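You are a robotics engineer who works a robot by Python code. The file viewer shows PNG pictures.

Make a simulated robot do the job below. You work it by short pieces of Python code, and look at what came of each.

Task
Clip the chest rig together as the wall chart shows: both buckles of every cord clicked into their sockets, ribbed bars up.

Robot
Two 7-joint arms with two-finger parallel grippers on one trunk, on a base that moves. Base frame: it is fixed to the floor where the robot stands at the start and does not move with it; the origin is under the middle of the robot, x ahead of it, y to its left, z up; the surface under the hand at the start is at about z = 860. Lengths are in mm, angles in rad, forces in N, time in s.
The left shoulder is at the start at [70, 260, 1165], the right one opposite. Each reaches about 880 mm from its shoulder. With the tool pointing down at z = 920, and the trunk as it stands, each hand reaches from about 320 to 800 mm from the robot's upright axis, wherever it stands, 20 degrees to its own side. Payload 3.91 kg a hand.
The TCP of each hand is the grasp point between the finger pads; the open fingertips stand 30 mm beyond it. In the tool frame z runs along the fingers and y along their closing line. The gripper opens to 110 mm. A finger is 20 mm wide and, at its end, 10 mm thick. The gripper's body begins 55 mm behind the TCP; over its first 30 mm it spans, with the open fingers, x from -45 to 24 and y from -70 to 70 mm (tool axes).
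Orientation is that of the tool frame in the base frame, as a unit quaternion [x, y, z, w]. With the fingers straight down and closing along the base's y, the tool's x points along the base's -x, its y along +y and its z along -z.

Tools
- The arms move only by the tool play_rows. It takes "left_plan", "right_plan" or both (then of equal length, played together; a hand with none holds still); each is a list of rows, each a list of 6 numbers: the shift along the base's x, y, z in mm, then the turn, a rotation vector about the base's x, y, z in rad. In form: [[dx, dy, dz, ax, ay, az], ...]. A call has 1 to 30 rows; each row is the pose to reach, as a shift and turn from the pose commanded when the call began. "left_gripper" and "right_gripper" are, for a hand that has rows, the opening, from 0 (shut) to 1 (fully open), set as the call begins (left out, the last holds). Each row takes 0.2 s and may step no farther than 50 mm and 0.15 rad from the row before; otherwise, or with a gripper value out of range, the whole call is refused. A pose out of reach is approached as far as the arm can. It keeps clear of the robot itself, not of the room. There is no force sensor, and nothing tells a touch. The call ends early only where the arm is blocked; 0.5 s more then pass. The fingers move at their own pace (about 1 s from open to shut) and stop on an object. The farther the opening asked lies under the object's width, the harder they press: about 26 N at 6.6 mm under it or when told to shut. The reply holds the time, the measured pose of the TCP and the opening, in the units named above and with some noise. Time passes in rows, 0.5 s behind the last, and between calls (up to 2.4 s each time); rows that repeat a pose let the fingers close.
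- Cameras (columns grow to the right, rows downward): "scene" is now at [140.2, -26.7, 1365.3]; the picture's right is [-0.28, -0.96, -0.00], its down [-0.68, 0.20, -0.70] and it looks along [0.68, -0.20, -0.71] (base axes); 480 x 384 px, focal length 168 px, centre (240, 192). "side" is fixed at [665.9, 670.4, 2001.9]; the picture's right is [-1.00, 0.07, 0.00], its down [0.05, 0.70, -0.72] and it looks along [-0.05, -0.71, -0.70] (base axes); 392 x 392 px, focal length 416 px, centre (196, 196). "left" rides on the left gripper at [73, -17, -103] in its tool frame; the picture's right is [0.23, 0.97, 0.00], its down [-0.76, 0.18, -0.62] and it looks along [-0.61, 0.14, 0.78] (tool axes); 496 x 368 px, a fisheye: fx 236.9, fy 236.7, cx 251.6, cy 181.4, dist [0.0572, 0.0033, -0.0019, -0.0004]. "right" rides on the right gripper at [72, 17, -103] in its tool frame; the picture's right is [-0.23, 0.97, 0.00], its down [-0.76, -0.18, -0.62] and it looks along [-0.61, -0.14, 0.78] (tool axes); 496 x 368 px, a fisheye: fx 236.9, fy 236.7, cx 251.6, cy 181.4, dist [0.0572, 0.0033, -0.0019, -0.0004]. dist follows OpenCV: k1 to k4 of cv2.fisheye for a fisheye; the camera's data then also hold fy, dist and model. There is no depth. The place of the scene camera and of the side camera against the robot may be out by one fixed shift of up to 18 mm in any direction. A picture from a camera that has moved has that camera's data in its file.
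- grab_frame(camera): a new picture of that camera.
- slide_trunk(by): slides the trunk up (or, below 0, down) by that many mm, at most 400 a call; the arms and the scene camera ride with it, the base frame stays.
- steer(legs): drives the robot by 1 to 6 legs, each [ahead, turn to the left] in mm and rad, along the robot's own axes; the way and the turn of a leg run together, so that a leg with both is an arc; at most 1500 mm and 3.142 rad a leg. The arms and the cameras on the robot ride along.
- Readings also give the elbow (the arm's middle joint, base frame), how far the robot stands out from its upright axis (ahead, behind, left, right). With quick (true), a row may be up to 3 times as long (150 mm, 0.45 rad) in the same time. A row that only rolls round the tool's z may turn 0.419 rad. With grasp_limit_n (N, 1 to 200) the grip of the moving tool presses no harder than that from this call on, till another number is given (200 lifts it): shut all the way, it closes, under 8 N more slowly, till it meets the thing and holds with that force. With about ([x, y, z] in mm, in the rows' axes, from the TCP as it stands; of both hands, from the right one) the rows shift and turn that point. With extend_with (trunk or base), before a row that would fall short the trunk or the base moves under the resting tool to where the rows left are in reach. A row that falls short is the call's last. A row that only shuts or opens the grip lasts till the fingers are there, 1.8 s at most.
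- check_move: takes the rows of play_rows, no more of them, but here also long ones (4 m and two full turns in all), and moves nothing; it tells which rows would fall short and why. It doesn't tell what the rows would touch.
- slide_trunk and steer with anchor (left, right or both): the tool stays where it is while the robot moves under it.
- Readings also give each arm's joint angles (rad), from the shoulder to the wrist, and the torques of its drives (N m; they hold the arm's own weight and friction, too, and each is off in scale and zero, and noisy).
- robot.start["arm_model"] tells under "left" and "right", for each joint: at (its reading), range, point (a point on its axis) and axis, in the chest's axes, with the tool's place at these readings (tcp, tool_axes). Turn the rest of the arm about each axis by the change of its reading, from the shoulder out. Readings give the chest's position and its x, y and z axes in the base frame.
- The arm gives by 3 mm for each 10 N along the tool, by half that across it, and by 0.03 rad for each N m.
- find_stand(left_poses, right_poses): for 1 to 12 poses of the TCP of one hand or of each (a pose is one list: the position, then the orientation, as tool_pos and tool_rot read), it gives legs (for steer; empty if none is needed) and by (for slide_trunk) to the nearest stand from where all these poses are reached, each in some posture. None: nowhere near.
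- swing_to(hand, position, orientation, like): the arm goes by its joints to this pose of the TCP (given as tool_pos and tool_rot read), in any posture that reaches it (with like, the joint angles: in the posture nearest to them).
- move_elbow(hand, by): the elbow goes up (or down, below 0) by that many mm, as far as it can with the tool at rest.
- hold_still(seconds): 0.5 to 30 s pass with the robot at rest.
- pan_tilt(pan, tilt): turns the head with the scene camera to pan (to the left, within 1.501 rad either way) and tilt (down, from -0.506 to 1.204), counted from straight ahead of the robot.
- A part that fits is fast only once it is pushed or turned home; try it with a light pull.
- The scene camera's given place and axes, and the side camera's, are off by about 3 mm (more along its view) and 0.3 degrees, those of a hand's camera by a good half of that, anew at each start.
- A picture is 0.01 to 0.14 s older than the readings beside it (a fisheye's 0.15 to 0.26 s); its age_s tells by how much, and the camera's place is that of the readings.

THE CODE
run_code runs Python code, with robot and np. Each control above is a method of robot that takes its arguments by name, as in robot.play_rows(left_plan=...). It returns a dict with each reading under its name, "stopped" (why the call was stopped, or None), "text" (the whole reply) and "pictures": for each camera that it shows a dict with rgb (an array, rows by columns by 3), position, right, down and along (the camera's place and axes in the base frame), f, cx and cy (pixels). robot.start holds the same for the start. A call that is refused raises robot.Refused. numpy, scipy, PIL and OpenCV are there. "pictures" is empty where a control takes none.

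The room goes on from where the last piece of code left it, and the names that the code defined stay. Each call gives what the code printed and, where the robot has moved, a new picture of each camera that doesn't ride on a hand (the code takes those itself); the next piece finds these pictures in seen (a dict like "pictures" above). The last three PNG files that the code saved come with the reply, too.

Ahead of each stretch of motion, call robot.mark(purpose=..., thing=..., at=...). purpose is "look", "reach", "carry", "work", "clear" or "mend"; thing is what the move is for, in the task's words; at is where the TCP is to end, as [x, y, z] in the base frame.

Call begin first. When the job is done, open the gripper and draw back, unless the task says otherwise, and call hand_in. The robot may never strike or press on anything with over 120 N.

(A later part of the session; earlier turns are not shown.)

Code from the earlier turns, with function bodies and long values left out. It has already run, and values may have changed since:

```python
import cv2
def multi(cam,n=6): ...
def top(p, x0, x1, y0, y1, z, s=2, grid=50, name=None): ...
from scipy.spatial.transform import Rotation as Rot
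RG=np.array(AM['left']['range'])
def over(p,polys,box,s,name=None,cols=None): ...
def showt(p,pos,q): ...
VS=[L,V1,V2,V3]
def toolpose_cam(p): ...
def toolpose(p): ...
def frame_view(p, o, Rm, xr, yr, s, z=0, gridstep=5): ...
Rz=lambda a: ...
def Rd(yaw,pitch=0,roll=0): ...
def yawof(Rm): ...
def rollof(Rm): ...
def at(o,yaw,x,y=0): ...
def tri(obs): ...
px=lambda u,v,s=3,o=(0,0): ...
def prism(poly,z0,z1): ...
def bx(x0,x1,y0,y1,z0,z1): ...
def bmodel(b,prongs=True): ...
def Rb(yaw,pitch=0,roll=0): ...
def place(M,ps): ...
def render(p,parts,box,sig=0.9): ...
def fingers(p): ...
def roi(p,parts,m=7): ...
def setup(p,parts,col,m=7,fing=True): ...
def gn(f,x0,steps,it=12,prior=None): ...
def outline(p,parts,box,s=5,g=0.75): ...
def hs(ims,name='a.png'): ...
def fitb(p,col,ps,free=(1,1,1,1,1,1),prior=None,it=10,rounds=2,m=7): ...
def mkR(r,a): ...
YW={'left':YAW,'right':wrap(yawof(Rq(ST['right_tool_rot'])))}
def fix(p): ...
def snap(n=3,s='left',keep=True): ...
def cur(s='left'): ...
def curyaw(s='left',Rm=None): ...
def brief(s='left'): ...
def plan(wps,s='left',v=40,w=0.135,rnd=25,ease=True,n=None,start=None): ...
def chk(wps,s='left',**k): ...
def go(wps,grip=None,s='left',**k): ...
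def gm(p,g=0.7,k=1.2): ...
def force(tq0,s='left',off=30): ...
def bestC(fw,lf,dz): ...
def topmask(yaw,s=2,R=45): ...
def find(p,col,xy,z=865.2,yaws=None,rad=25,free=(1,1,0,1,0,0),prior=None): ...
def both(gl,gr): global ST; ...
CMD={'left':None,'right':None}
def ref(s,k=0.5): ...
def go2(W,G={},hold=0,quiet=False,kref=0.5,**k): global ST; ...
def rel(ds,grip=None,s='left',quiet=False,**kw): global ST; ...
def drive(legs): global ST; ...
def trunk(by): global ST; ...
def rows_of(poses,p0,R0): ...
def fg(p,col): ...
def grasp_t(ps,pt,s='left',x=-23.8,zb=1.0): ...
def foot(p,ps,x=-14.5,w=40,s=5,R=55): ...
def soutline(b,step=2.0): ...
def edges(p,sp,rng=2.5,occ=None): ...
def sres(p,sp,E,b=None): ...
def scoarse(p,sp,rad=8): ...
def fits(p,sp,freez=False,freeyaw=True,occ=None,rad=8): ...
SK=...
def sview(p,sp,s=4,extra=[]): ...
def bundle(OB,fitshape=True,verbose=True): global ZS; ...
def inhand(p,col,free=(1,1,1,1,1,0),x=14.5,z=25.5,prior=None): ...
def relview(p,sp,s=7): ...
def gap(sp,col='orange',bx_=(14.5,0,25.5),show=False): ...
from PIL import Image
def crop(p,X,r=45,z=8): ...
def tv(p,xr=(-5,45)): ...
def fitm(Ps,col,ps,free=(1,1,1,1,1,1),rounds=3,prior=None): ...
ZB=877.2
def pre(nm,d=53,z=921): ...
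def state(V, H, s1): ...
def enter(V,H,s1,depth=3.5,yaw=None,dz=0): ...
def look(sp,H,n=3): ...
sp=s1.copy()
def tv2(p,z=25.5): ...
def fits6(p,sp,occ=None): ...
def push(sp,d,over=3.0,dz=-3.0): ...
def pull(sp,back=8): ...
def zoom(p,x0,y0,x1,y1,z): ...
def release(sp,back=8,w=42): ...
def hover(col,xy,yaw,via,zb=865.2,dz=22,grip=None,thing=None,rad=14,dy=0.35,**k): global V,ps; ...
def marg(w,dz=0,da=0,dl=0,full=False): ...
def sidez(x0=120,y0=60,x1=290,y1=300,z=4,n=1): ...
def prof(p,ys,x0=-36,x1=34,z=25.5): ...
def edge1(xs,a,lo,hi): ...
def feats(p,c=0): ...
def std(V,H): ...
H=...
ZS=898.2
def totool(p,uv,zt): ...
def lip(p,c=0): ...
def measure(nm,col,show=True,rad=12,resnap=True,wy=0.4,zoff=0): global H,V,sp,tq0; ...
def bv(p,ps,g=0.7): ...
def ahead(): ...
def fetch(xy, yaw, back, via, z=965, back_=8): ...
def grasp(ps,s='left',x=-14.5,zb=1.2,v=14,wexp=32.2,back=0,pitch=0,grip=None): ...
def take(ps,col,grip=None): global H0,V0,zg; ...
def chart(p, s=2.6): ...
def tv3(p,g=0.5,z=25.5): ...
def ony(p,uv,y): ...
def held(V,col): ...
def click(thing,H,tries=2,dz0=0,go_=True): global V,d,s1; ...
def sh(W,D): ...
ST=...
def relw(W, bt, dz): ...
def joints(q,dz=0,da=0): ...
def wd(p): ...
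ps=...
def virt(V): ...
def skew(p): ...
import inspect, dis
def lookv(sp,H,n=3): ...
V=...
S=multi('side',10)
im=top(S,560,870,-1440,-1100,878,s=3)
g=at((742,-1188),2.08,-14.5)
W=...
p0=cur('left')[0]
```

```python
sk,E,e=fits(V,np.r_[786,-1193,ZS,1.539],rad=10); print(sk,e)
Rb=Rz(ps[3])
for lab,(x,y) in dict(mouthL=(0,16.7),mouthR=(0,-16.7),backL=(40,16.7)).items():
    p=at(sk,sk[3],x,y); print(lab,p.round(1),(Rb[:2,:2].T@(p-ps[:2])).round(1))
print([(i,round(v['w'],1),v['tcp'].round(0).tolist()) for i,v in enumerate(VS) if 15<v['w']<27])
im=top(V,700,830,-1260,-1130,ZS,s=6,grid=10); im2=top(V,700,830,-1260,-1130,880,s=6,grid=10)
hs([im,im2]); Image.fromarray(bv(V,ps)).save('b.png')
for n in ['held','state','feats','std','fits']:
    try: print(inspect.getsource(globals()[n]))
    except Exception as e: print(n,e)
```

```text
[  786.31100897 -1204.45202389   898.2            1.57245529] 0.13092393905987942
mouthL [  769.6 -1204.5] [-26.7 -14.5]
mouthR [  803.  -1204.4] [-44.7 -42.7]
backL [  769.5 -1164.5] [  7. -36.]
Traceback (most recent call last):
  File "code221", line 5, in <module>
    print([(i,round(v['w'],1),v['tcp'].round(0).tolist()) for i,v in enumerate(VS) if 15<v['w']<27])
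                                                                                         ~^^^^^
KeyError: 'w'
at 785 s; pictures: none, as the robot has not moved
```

```python
print([(i,round(v['w'],1),np.round(v.get('tcp',[0])).tolist()) for i,v in enumerate(VS) if 15<v.get('w',0)<27])
im=top(V,720,830,-1250,-1140,ZS,s=6,grid=10); im2=top(V,720,830,-1250,-1140,880,s=6,grid=10)
hs([im,im2]); Image.fromarray(bv(V,ps)).save('b.png')
Image.fromarray(zoom(V,210,50,380,210,6)).save('c.png')
```

```text
[(6, 20.8, [753.0, -505.0, 891.0]), (7, 20.8, [716.0, -536.0, 1096.0]), (8, 20.8, [716.0, -536.0, 1096.0]), (9, 20.8, [716.0, -536.0, 1096.0]), (10, 20.8, [715.0, -600.0, 945.0]), (12, 16.8, [701.0, -545.0, 900.0]), (34, 21.0, [675.0, -284.0, 898.0]), (35, 20.9, [675.0, -553.0, 898.0]), (36, 21.0, [675.0, -273.0, 898.0]), (37, 20.9, [674.0, -566.0, 899.0]), (38, 21.0, [675.0, -269.0, 898.0]), (39, 20.9, [676.0, -568.0, 898.0]), (40, 21.0, [675.0, -265.0, 898.0]), (41, 20.9, [675.0, -571.0, 899.0]), (42, 21.0, [676.0, -259.0, 899.0]), (43, 20.9, [674.0, -578.0, 900.0]), (44, 21.0, [675.0, -240.0, 898.0]), (45, 20.9, [675.0, -598.0, 899.0]), (46, 21.0, [675.0, -240.0, 898.0]), (47, 20.9, [675.0, -598.0, 899.0]), (50, 20.9, [560.0, -201.0, 1111.0]), (51, 20.8, [560.0, -598.0, 1113.0]), (52, 20.9, [560.0, -202.0, 1111.0]), (53, 20.8, [560.0, -598.0, 1113.0]), (56, 21.0, [549.0, 259.0, 1261.0]), (57, 21.1, [540.0, -450.0, 1260.0]), (60, 21.2, [591.0, 259.0, 1112.0]), (62, 21.2, [591.0, 259.0, 1112.0]), (64, 20.9, [636.0, 86.0, 1111.0]), (65, 20.9, [620.0, -301.0, 1109.0]), (68, 20.9, [591.0, 152.0, 1154.0]), (69, 20.9, [590.0, -321.0, 1155.0])]
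at 785 s; pictures: a.png, b.png, c.png
```

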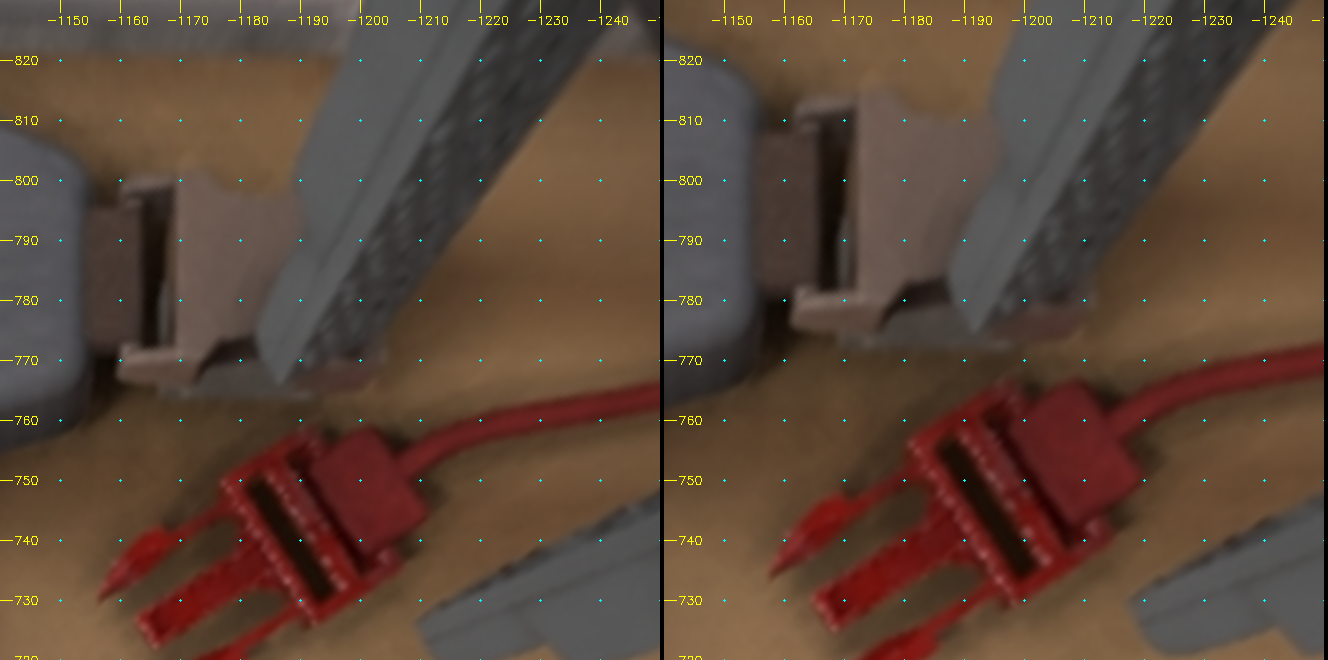

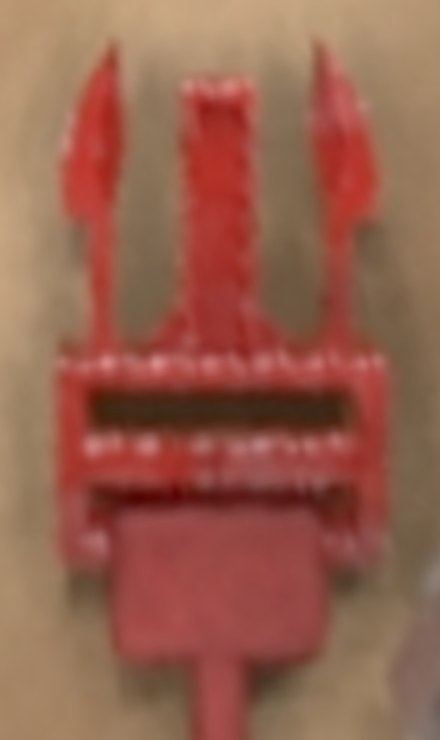

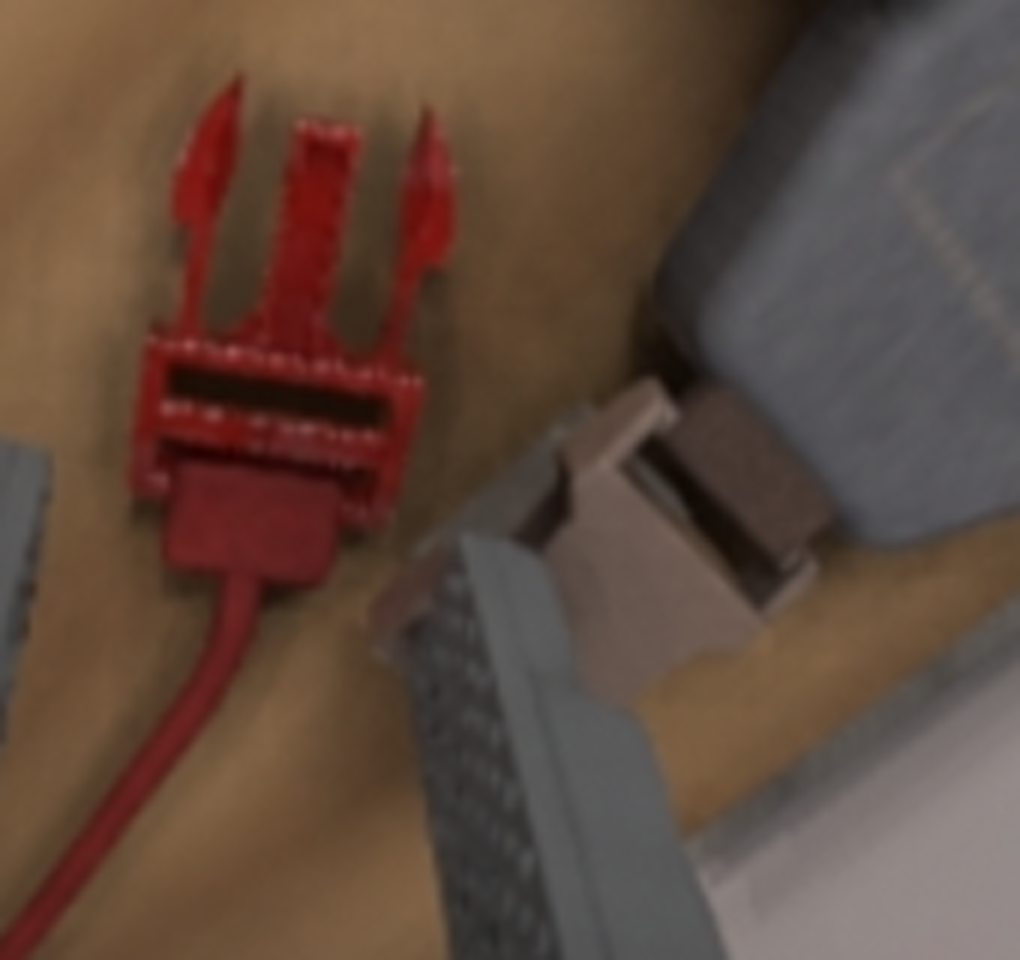

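```python
SK['Rr_y']=(786.0,-1204.0,1.545)
robot.mark(purpose='reach',thing='red cord, to draw its buckle clear of the yoke',at=[767.5,-1236,903.2])
go([(764,-1230,932,1.9),(767.5,-1236,917,1.85),(767.5,-1236,903.2,1.85)],grip=22,v=20,rnd=6,kref=1.0)
Vc=snap(3); Vc['wood']=True
hs([cv2.resize(np.clip(Vc['rgb'],0,255).astype(np.uint8),None,fx=2,fy=2,interpolation=cv2.INTER_CUBIC)])
print(cur('left')[0])
```

```text
l t 786.4 [  767.6 -1237.2   903.6] ypr 1.846 0.004 -0.001 w 21.6 q [0.4, 1.46, -0.56, 0.9, -1.39, 0.02, 1.25] 
[  767.63199386 -1237.18406417   903.63546411]
at 786 s; pictures: scene, side, a.png
```

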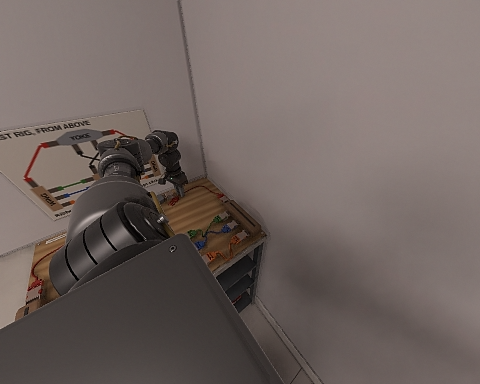

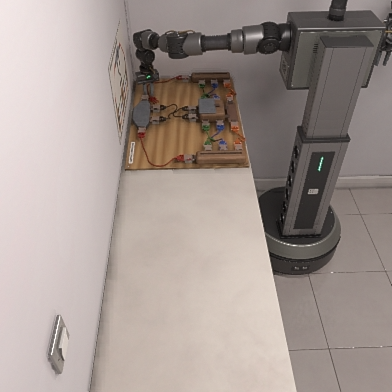

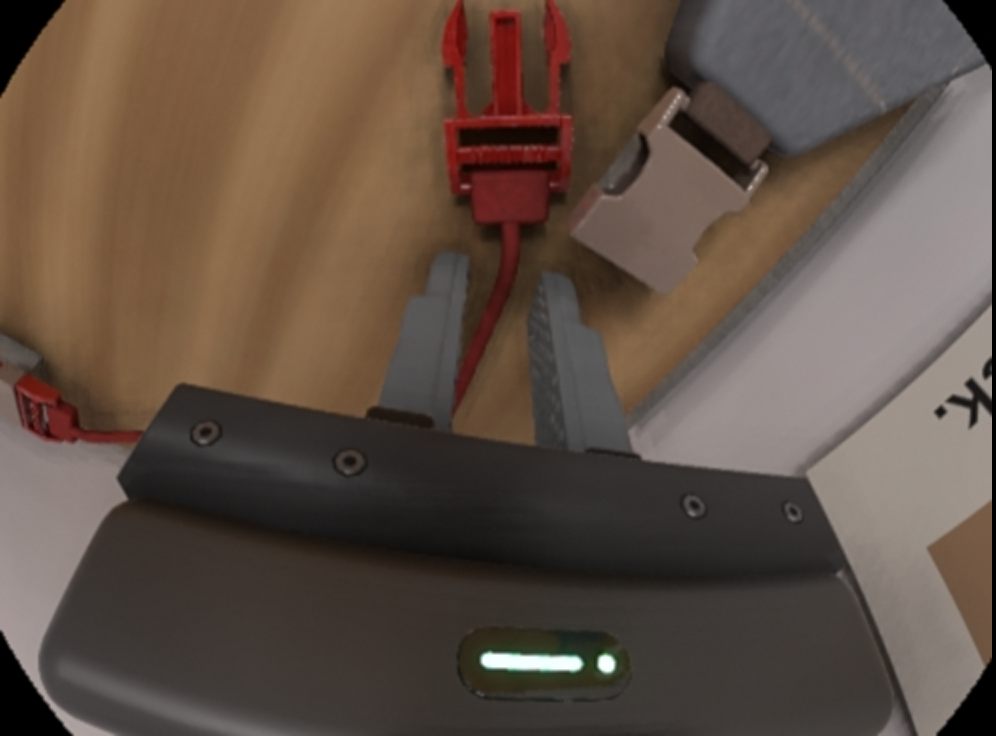

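```python
sk,E,e=fits(Vc,np.r_[786,-1204,ZS,1.545],rad=6); print(sk,e)
sk2,E,e=fits(Vc,sk,rad=0,freez=True); print(sk2,e)
ps1=find(Vc,'red',(743,-1190),z=ZB,yaws=(1.9,2.4),rad=8)
chk([(756,-1272,904.5,1.62)],v=20)
chk([(756,-1272,904.5,1.62),(752,-1240,903,1.7),(755,-1248,922,1.65),(785,-1258,922,1.545),(786,-1213,920,1.545)],v=20)
print(ST['left_elbow'] if 'left_elbow' in ST else [k for k in ST])
for dz in (0,-30,-60): print(dz,[marg(np.array(w),dz=dz) for w in [(756,-1272,904.5,1.62),(785,-1258,922,1.545),(786,-1213,920,1.545)]])
```

```text
[  785.89617792 -1204.78797654   898.2            1.52703634] 0.1903808511506086
[  785.96947125 -1204.81063127   898.01549412     1.52730296] 0.16346745155411002
Traceback (most recent call last):
  File "code224", line 3, in <module>
    ps1=find(Vc,'red',(743,-1190),z=ZB,yaws=(1.9,2.4),rad=8)
  File "code59", line 23, in find
    m=cv2.matchTemplate(im,topmask(y),cv2.TM_CCORR); i,j=np.unravel_index(m.argmax(),m.shape)
                           ~~~~~~~^^^
  File "code59", line 13, in topmask
    for q in place(M,np.array([0,0,0,yaw,0,0.])):
             ~~~~~^^^^^^^^^^^^^^^^^^^^^^^^^^^^^^
  File "code49", line 23, in place
    Rm=Rb(*ps[3:6]); return [q@Rm.T+ps[:3] for q in M]
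TypeError: 'numpy.ndarray' object is not callable
at 786 s; pictures: none, as the robot has not moved
```

```python
import linecache,re
hits=[]
for k in list(linecache.cache):
    if k.startswith('code'):
        L=linecache.getlines(k)
        for i,l in enumerate(L):
            if re.match(r'\s*(def Rb\b|Rb\s*=)',l): hits.append((k,i)); print(k,i,''.join(L[i:i+3]))
```

```text
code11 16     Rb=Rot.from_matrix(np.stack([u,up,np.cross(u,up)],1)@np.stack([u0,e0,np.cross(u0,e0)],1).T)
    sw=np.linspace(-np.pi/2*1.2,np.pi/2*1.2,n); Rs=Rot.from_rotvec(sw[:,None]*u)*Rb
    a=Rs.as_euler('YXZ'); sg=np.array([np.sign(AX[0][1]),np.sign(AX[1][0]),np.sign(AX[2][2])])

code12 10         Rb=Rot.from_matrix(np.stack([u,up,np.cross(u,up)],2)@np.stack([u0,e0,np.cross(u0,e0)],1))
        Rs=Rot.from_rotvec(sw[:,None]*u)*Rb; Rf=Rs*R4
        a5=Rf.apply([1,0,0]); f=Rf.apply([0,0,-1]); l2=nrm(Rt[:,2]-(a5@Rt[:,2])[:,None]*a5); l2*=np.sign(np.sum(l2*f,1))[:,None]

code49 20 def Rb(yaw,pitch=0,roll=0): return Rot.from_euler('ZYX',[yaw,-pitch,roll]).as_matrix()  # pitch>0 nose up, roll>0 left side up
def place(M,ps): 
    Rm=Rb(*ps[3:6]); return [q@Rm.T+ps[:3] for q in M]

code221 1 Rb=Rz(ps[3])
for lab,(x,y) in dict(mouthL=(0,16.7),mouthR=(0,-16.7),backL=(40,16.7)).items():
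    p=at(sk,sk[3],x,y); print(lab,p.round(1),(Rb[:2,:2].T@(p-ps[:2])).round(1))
at 786 s; pictures: none, as the robot has not moved
```

```python
def Rb(yaw,pitch=0,roll=0): return Rot.from_euler('ZYX',[yaw,-pitch,roll]).as_matrix()
SK['Rr_y']=(785.9,-1204.8,1.535)
ps1=find(Vc,'red',(743,-1190),z=ZB,yaws=(1.9,2.4),rad=8)
chk([(756,-1272,904.5,1.62)],v=20)
chk([(756,-1272,904.5,1.62),(752,-1240,903,1.7),(755,-1248,922,1.65),(785,-1258,922,1.545),(786,-1213,920,1.545)],v=20)
print({k:ST[k] for k in ST if 'elbow' in k})
for dz in (0,-30,-60): print(dz,[marg(np.array(w),dz=dz) for w in [(756,-1272,904.5,1.62),(785,-1258,922,1.545),(786,-1213,920,1.545)]])
```

```text
fit [743.792, -1188.961, 877.2, 2.103, 0.0, 0.0] err 0.025
check: every row is in reach
check: every row is in reach
{'left_elbow': [612.3, -1068.8, 1213.0], 'right_elbow': [-605.9, -1138.6, 1385.4]}
0 [0.27, 0.3, 0.65]
-30 [0.44, 0.45, 0.7]
-60 [0.58, 0.57, 0.66]
at 786 s; pictures: scene, side
```

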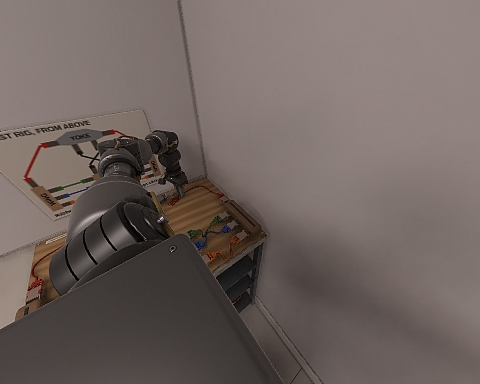

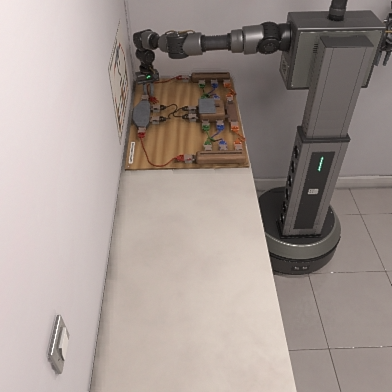

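```python
rel([(0,0,0)],grip=0)
print('width',ST['left_grip_width'])
if ST['left_grip_width']>1.0:
    robot.mark(purpose='work',thing='draw red buckle clear of the yoke socket',at=[757,-1269,904])
    go([(757,-1269,904.2,1.62)],v=12,kref=1.0)
    rel([(0,0,0)],grip=42)
V=snap(3); V['wood']=True
ps=find(V,'red',(749,-1219),z=ZB,yaws=(1.3,2.3),rad=18)
q,e,_=fitb(V,'red',[ps]); print('  6dof',q[0].round(3).tolist(),'%.3f'%e)
hs([cv2.resize(np.clip(V['rgb'],0,255).astype(np.uint8),None,fx=1.5,fy=1.5,interpolation=cv2.INTER_CUBIC),foot(V,ps)])
```

```text
l t 787.1 [  767.5 -1237.4   903.6] ypr 1.844 0.004 -0.001 w 4.1 q [0.41, 1.46, -0.56, 0.89, -1.39, 0.01, 1.25] 
width 4.1
l t 788.5 [  757.7 -1267.8   904.8] ypr 1.626 -0.004 0.000 w 4.1 q [0.64, 1.38, -0.66, 0.81, -1.45, -0.09, 1.0] 
l t 789.5 [  757.4 -1267.6   905.1] ypr 1.628 -0.004 0.000 w 42.3 q [0.63, 1.38, -0.66, 0.82, -1.45, -0.09, 1.01] 
fit [749.402, -1213.159, 877.2, 1.744, 0.0, 0.0] err 0.024
  6dof [749.282, -1212.956, 878.835, 1.749, 0.034, -0.049] 0.019
at 790 s; pictures: scene, side, a.png
```

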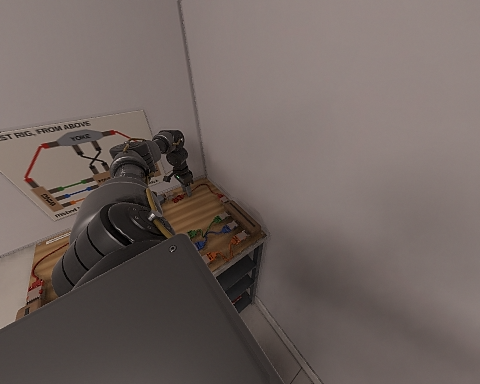

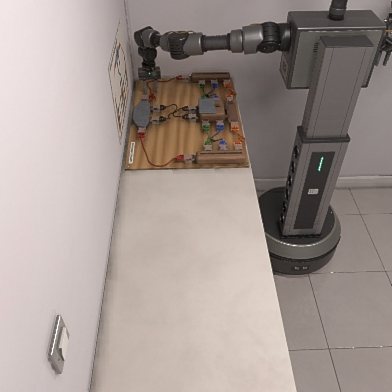

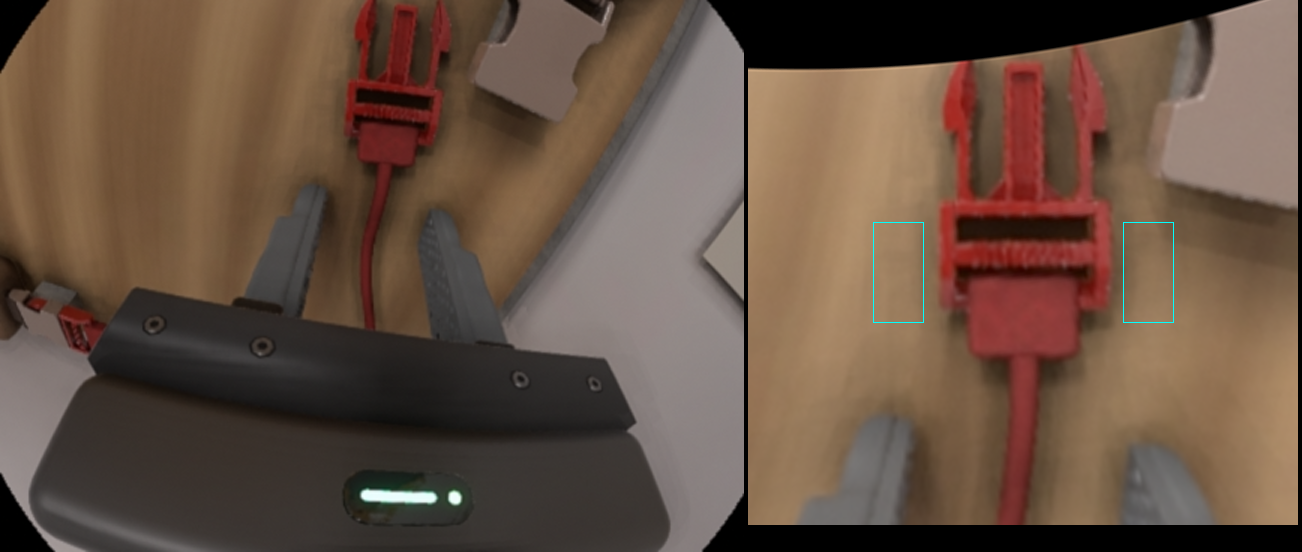

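```python
pb=np.r_[749.35,-1213.1,877.2,1.746,0,0]
g=at(pb,pb[3],-14.5); g0=at(pb,pb[3],-36)
robot.mark(purpose='reach',thing='red cord second buckle',at=[g[0],g[1],903.2])
go([(*g0,904.2,pb[3]),(*g,903.2,pb[3])],v=14,rnd=6,kref=1.0)
rel([(0,0,0)],grip=0)
V0=snap(4); V0['wood']=True; H0=held(V0,'red'); zg=V0['tcp'][2]-12; print('  grasp height %.1f cmd %.1f'%(zg,CMD['left'][0][2]-12),feats(V0,-H0['o'][1]))
hs([cv2.resize(np.clip(V0['rgb'],0,255).astype(np.uint8),None,fx=1.5,fy=1.5,interpolation=cv2.INTER_CUBIC),tv2(V0)])
P=pre('Rr_y',54,922.2); print(P)
W=[(753,-1236,913,1.72),(762,-1258,922,1.62),P]; chk(W)
```

```text
l t 790.8 [  751.5 -1227.4   902.9] ypr 1.745 -0.002 -0.000 w 42.3 q [0.26, 1.58, -0.67, 1.14, -1.19, 0.18, 1.37] 
l t 791.4 [  751.7 -1227.6   902.6] ypr 1.745 -0.002 -0.001 w 32.4 q [0.26, 1.57, -0.67, 1.14, -1.19, 0.17, 1.37] 
  held o [14.72  0.09 24.56] tip [42.72  0.08 24.66] dyaw 0.001 pitch -0.004 err 0.017
  grasp height 890.6 cmd 891.2 [ 27.3  -4.3 -31.4  31.6  27.1]
(np.float64(783.96741114394), np.float64(-1258.7654065148538), 922.2, np.float64(1.5349999999999997))
check: every row is in reach
at 791 s; pictures: scene, side, a.png
```

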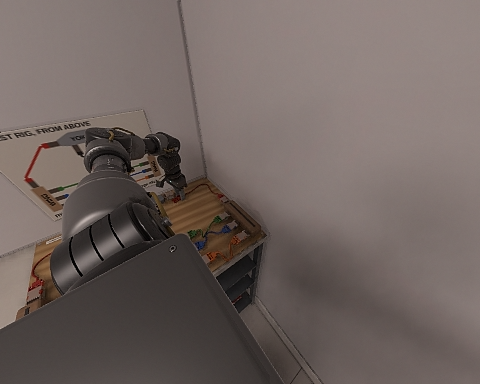

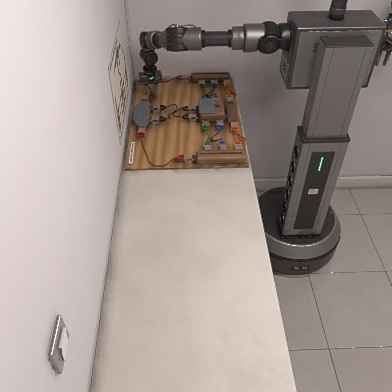

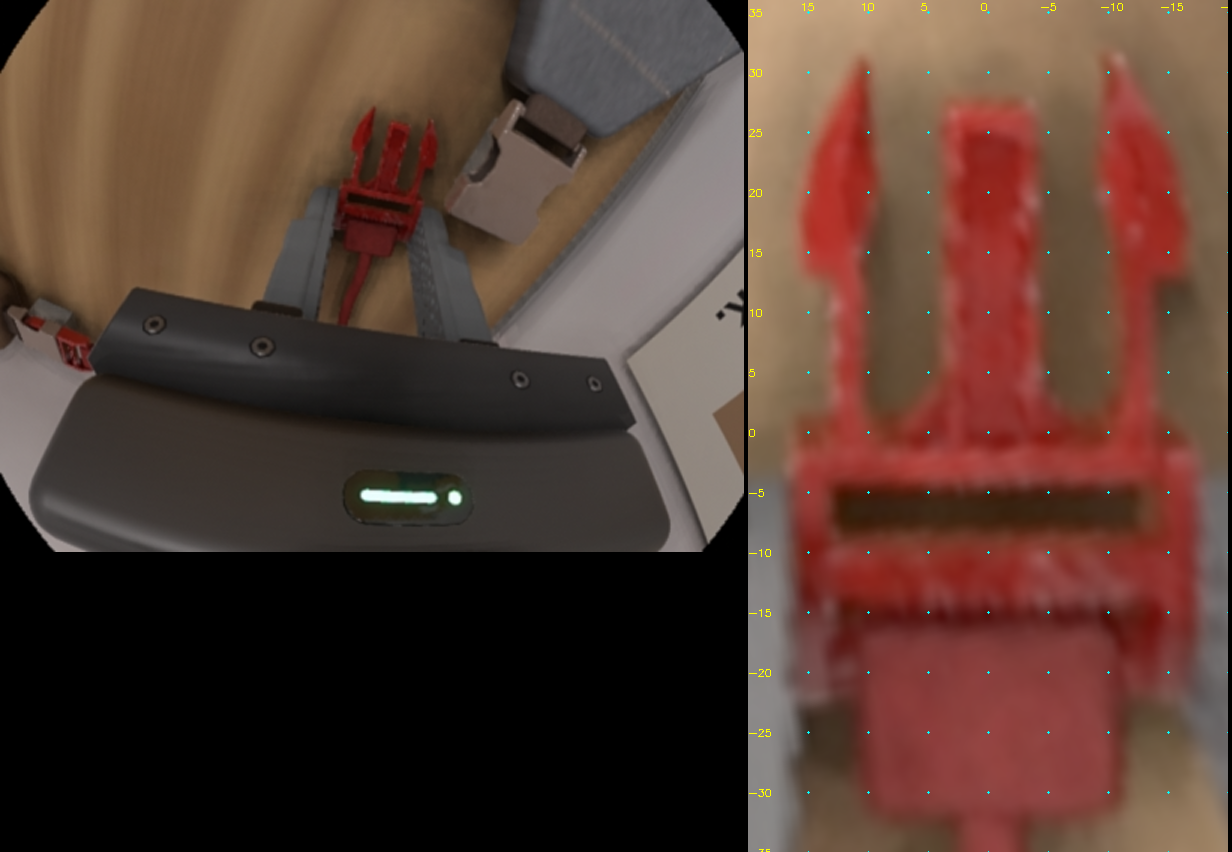

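```python
W=[(752,-1237,913,1.73),(757,-1260,922,1.66),P]
robot.mark(purpose='carry',thing='red cord second buckle',at=list(P[:3]))
go(W,rnd=10,v=22)
ok=measure('Rr_y','red'); print(ok)
```

```text
l t 792.9 [  782.6 -1260.6   921.8] ypr 1.531 0.004 0.002 w 32.3 q [0.95, 1.35, -0.94, 0.57, -1.48, -0.1, 0.73] 
  held o [14.8   0.21 24.71] tip [4.279e+01 1.000e-02 2.561e+01] dyaw 0.007 pitch -0.032 err 0.029
  feats [ 27.2  -4.3 -32.5  31.5  28.2]
 socket [  783.899 -1205.518   898.226     1.539] free z 898.8 e 0.20 n 37 tcp [  782.6 -1260.6   921.8] cmd [  784.  -1258.8   922.2] goal 922.8 tip [-12.7  -0.9  -0.7]
True
at 793 s; pictures: scene, side, b.png
```

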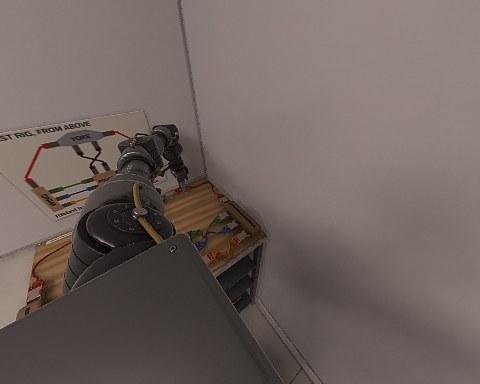

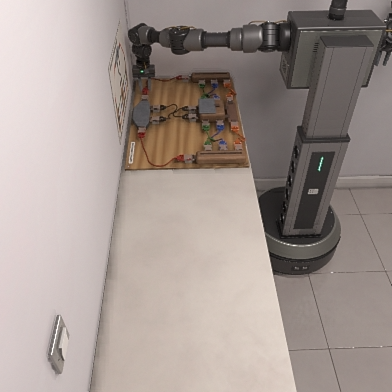

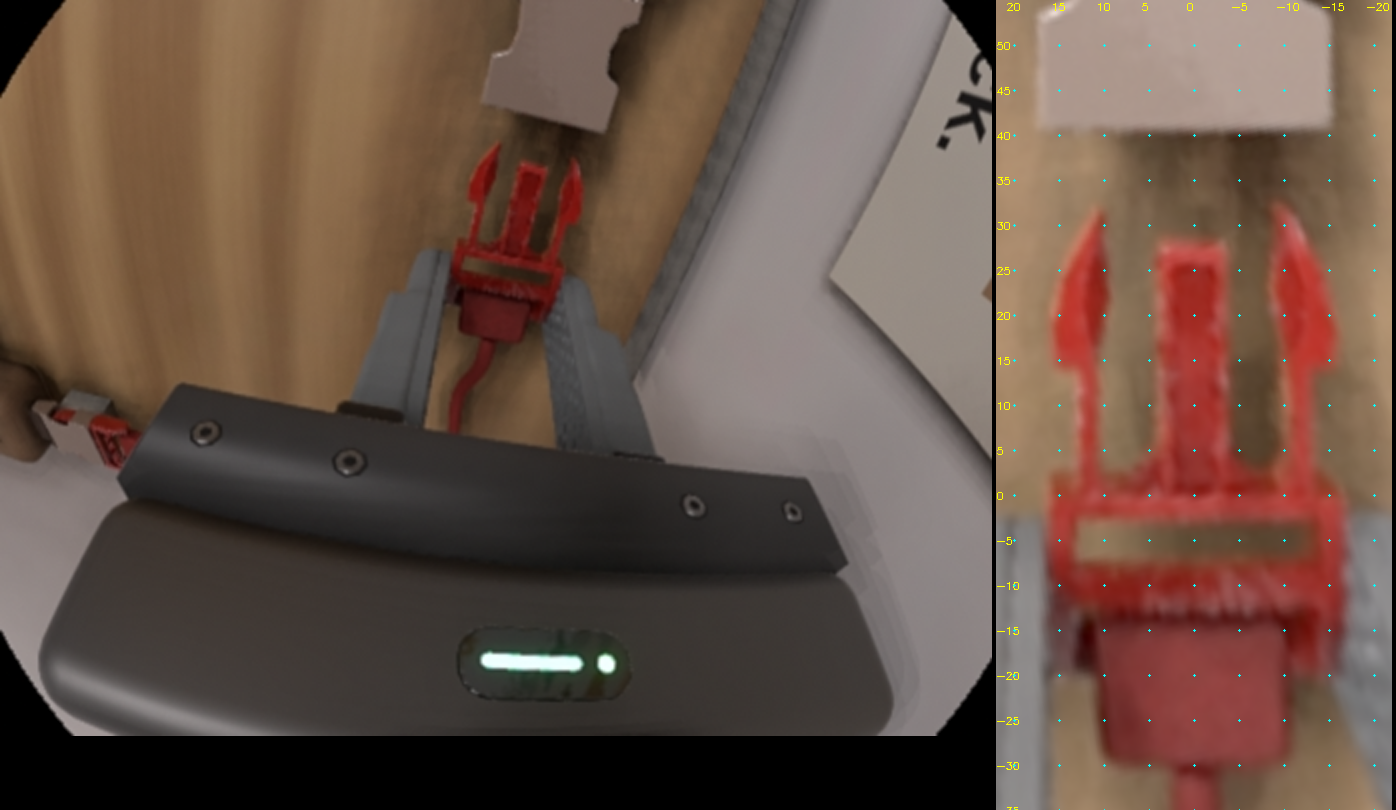

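```python
ok=click('red cord buckle into yoke right socket',H); brief('left')
```

```text
tip in socket [-12.74  -0.89  -0.74] dyaw -0.002
  tip in socket [-0.14 -0.03 -0.96] face at -28.1 tcp z 921.1 cmd 922.9 pitch 0.002 sz 897.6 F [0.2 0.1 2.9] e 0.25
  tip in socket [27.86 -0.11 -4.43] face at -0.1 tcp z 919.5 cmd 920.6 pitch -0.009 sz 899.0 F [11.6  1.2  6.5] e 0.17
NOT HOME
l t 795.7 [  782.9 -1218.9   919.5] ypr 1.530 -0.009 0.000 w 32.4 q [0.78, 1.55, -1.1, 0.94, -1.29, 0.18, 0.96]
at 796 s; pictures: scene, side, a.png
```

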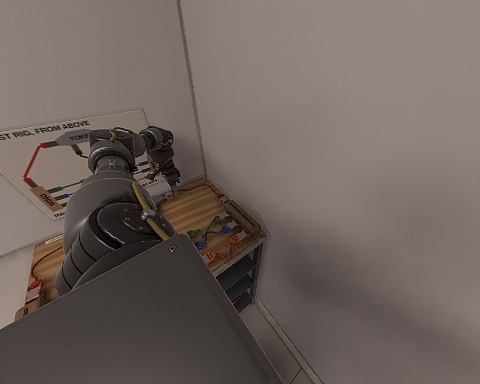

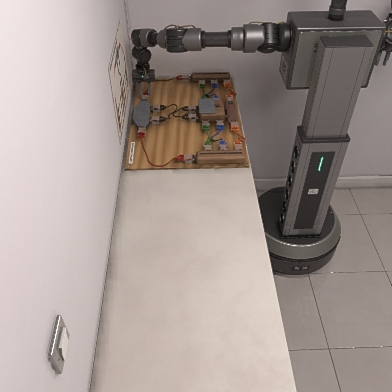

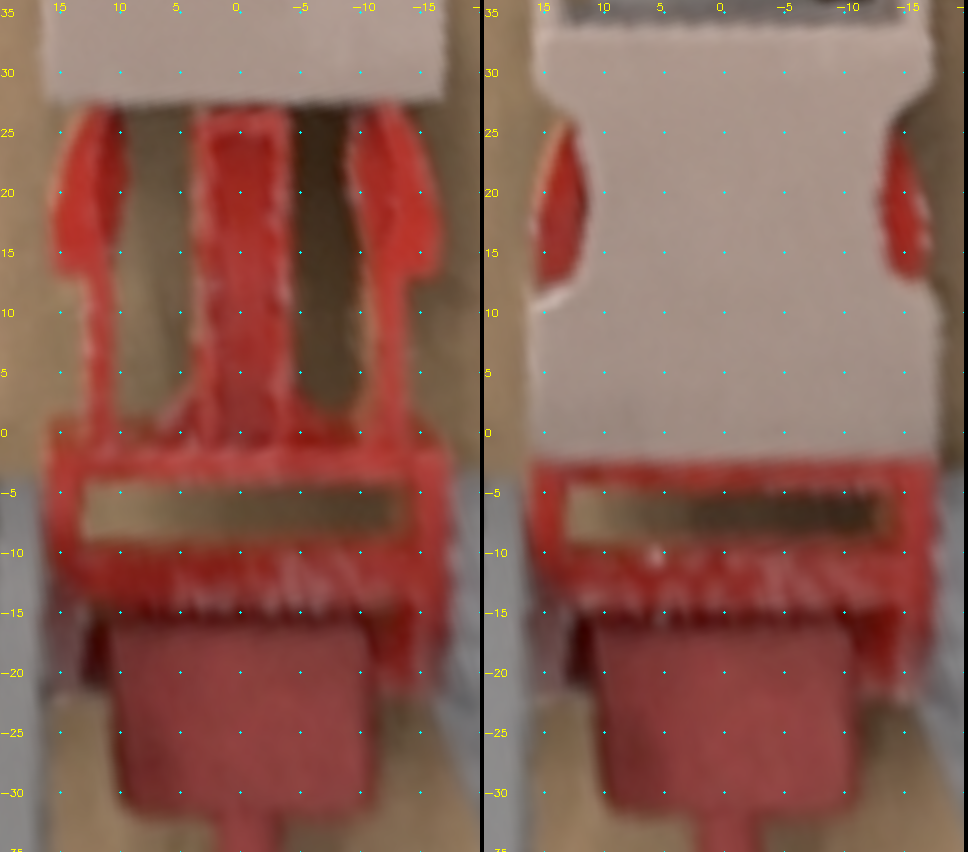

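```python
im0=tv2(V)
pull(sp,10.5); V,s1,d=look(sp,H); hs([im0,tv2(V)]); brief('left')
```

```text
tip in socket [28.12 -0.04 -4.06] face at 0.1 tcp z 919.0 cmd 920.6 pitch 0.006 sz 898.8 F [-2.5 -3.   7.9] e 0.11
l t 796.3 [  783.4 -1219.6   919. ] ypr 1.532 0.006 -0.002 w 32.4 q [0.81, 1.52, -1.09, 0.88, -1.34, 0.14, 0.93]
at 796 s; pictures: scene, side, a.png
```

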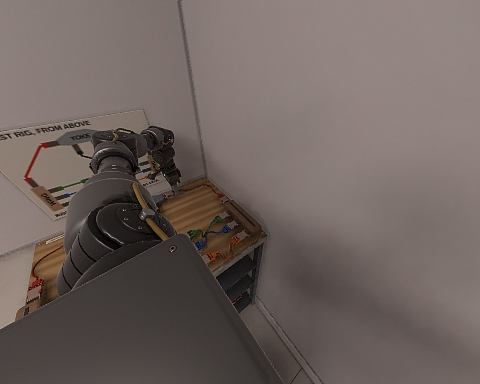

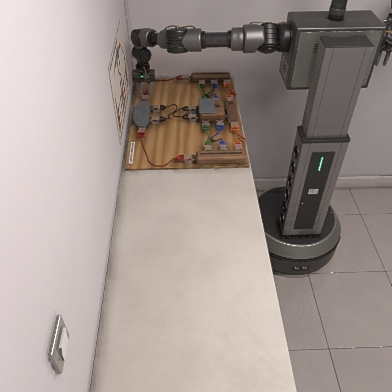

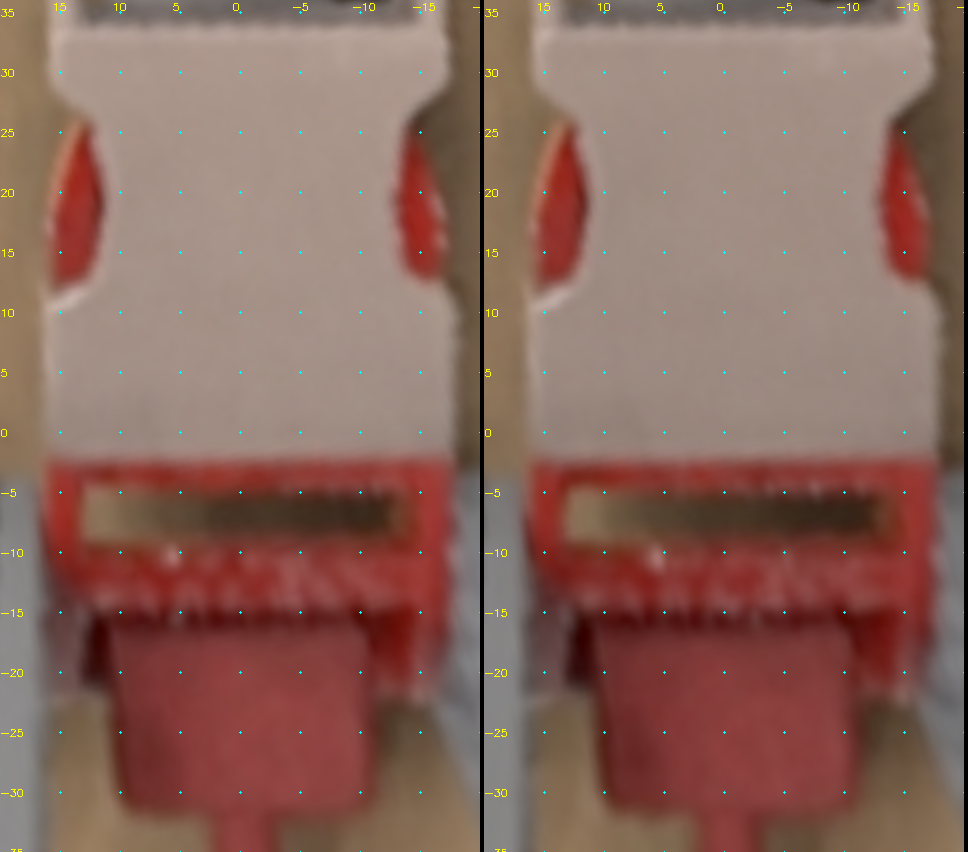

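```python
p0=release(sp,back=8)
p0=cur('left')[0]
W=[(p0[0]-4,p0[1],975,1.53),(700,-1170,1060,1.53),(500,-960,1130,1.53)]
if chk(W,rnd=40):
    robot.mark(purpose='clear',thing='finished chest rig',at=[500,-960,1130])
    go(W,rnd=40,grip=56)
Vf=snap(5); S=multi('side',10)
hs([cv2.resize(np.clip(gm(Vf,0.8,1.15)['rgb'],0,255).astype(np.uint8),None,fx=2.6,fy=2.6,interpolation=cv2.INTER_CUBIC)])
Image.fromarray(zoom(S,118,62,258,178,9)).save('b.png')
```

```text
check: left hand would fall short: row 13, 14 (row 13: joint 2, 4, 5 at its end (1 is at the shoulder); short by 26.0 mm and 0.0 rad; the last pose is in reach with the trunk moved by -50.0 mm; with extend_with the robot looks for a place from which the rows are in reach)
at 797 s; pictures: scene, side, a.png, b.png
```

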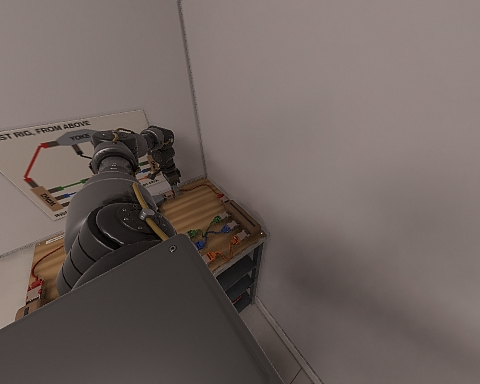

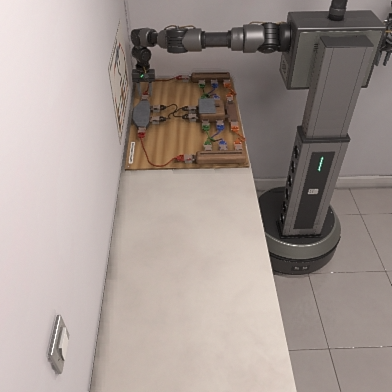

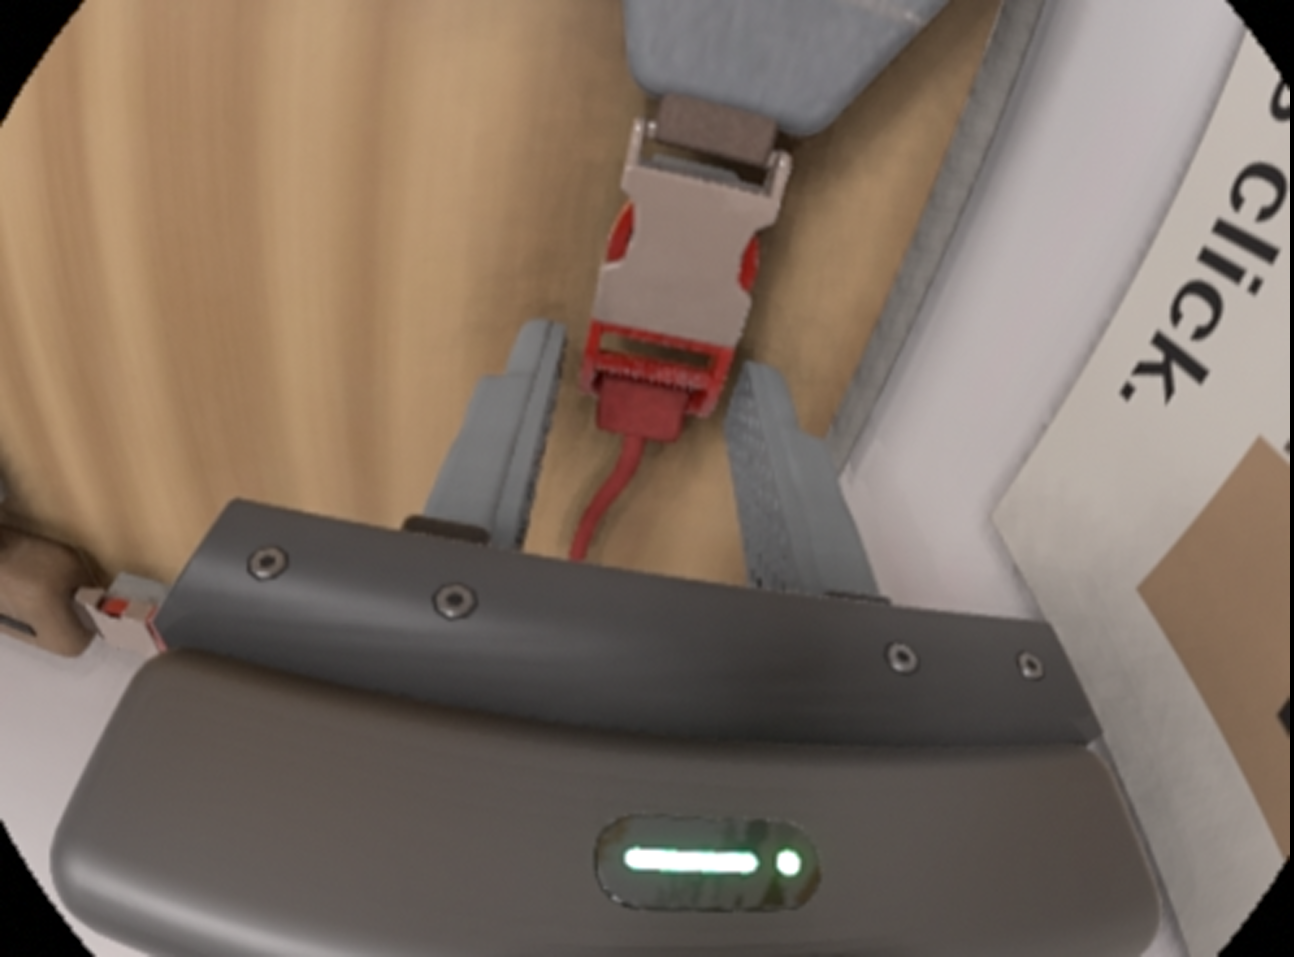

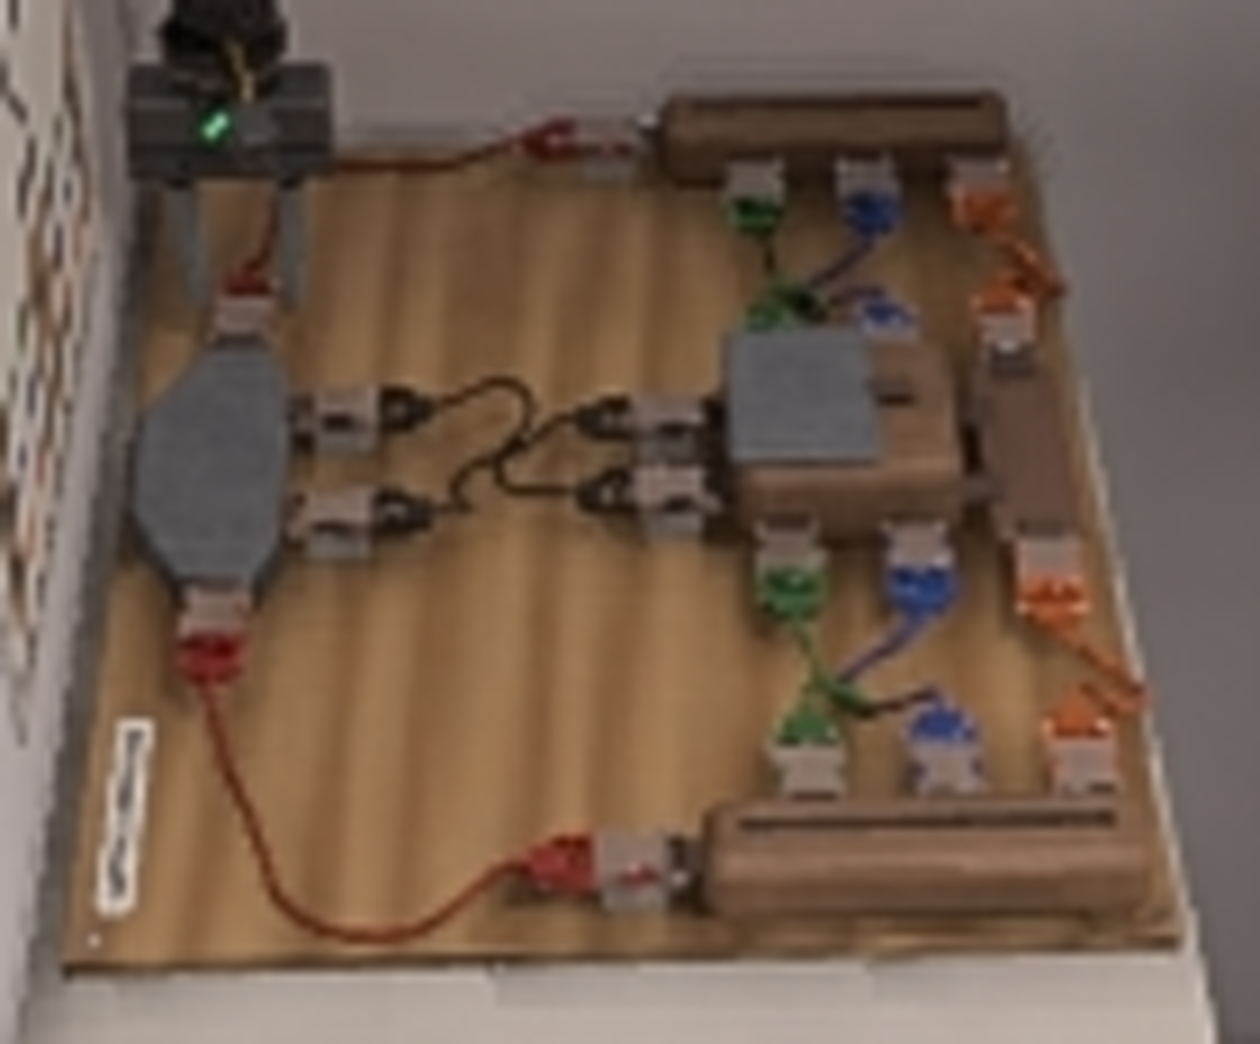

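```python
p0=cur('left')[0]
for E_ in [(600,-1060,1090,1.53),(630,-1090,1070,1.53),(660,-1120,1050,1.53)]:
    W=[(p0[0]-4,p0[1],975,1.53),E_]
    if chk(W,rnd=40):
        robot.mark(purpose='clear',thing='finished chest rig',at=list(E_[:3]))
        go(W,rnd=40,grip=56); break
Vf=snap(5); S=multi('side',10)
hs([cv2.resize(np.clip(gm(Vf,0.8,1.15)['rgb'],0,255).astype(np.uint8),None,fx=2.6,fy=2.6,interpolation=cv2.INTER_CUBIC)])
Image.fromarray(zoom(S,118,62,258,178,9)).save('b.png')
C=multi('scene',8); Image.fromarray(zoom(C,0,100,280,330,4)).save('c.png')
print(ST['left_grip_width'],ST['right_grip_width'],ST['right_tool_pos'])
```

```text
check: every row is in reach
l t 799.4 [  599.9 -1060.1  1088.8] ypr 1.532 -0.008 0.003 w 56.2 q [0.88, 2.35, -1.15, 2.22, -1.19, 0.3, 1.59] 
56.2 29.8 [-418.4, -1243.3, 1023.3]
at 799 s; pictures: scene, side, a.png, b.png, c.png
```

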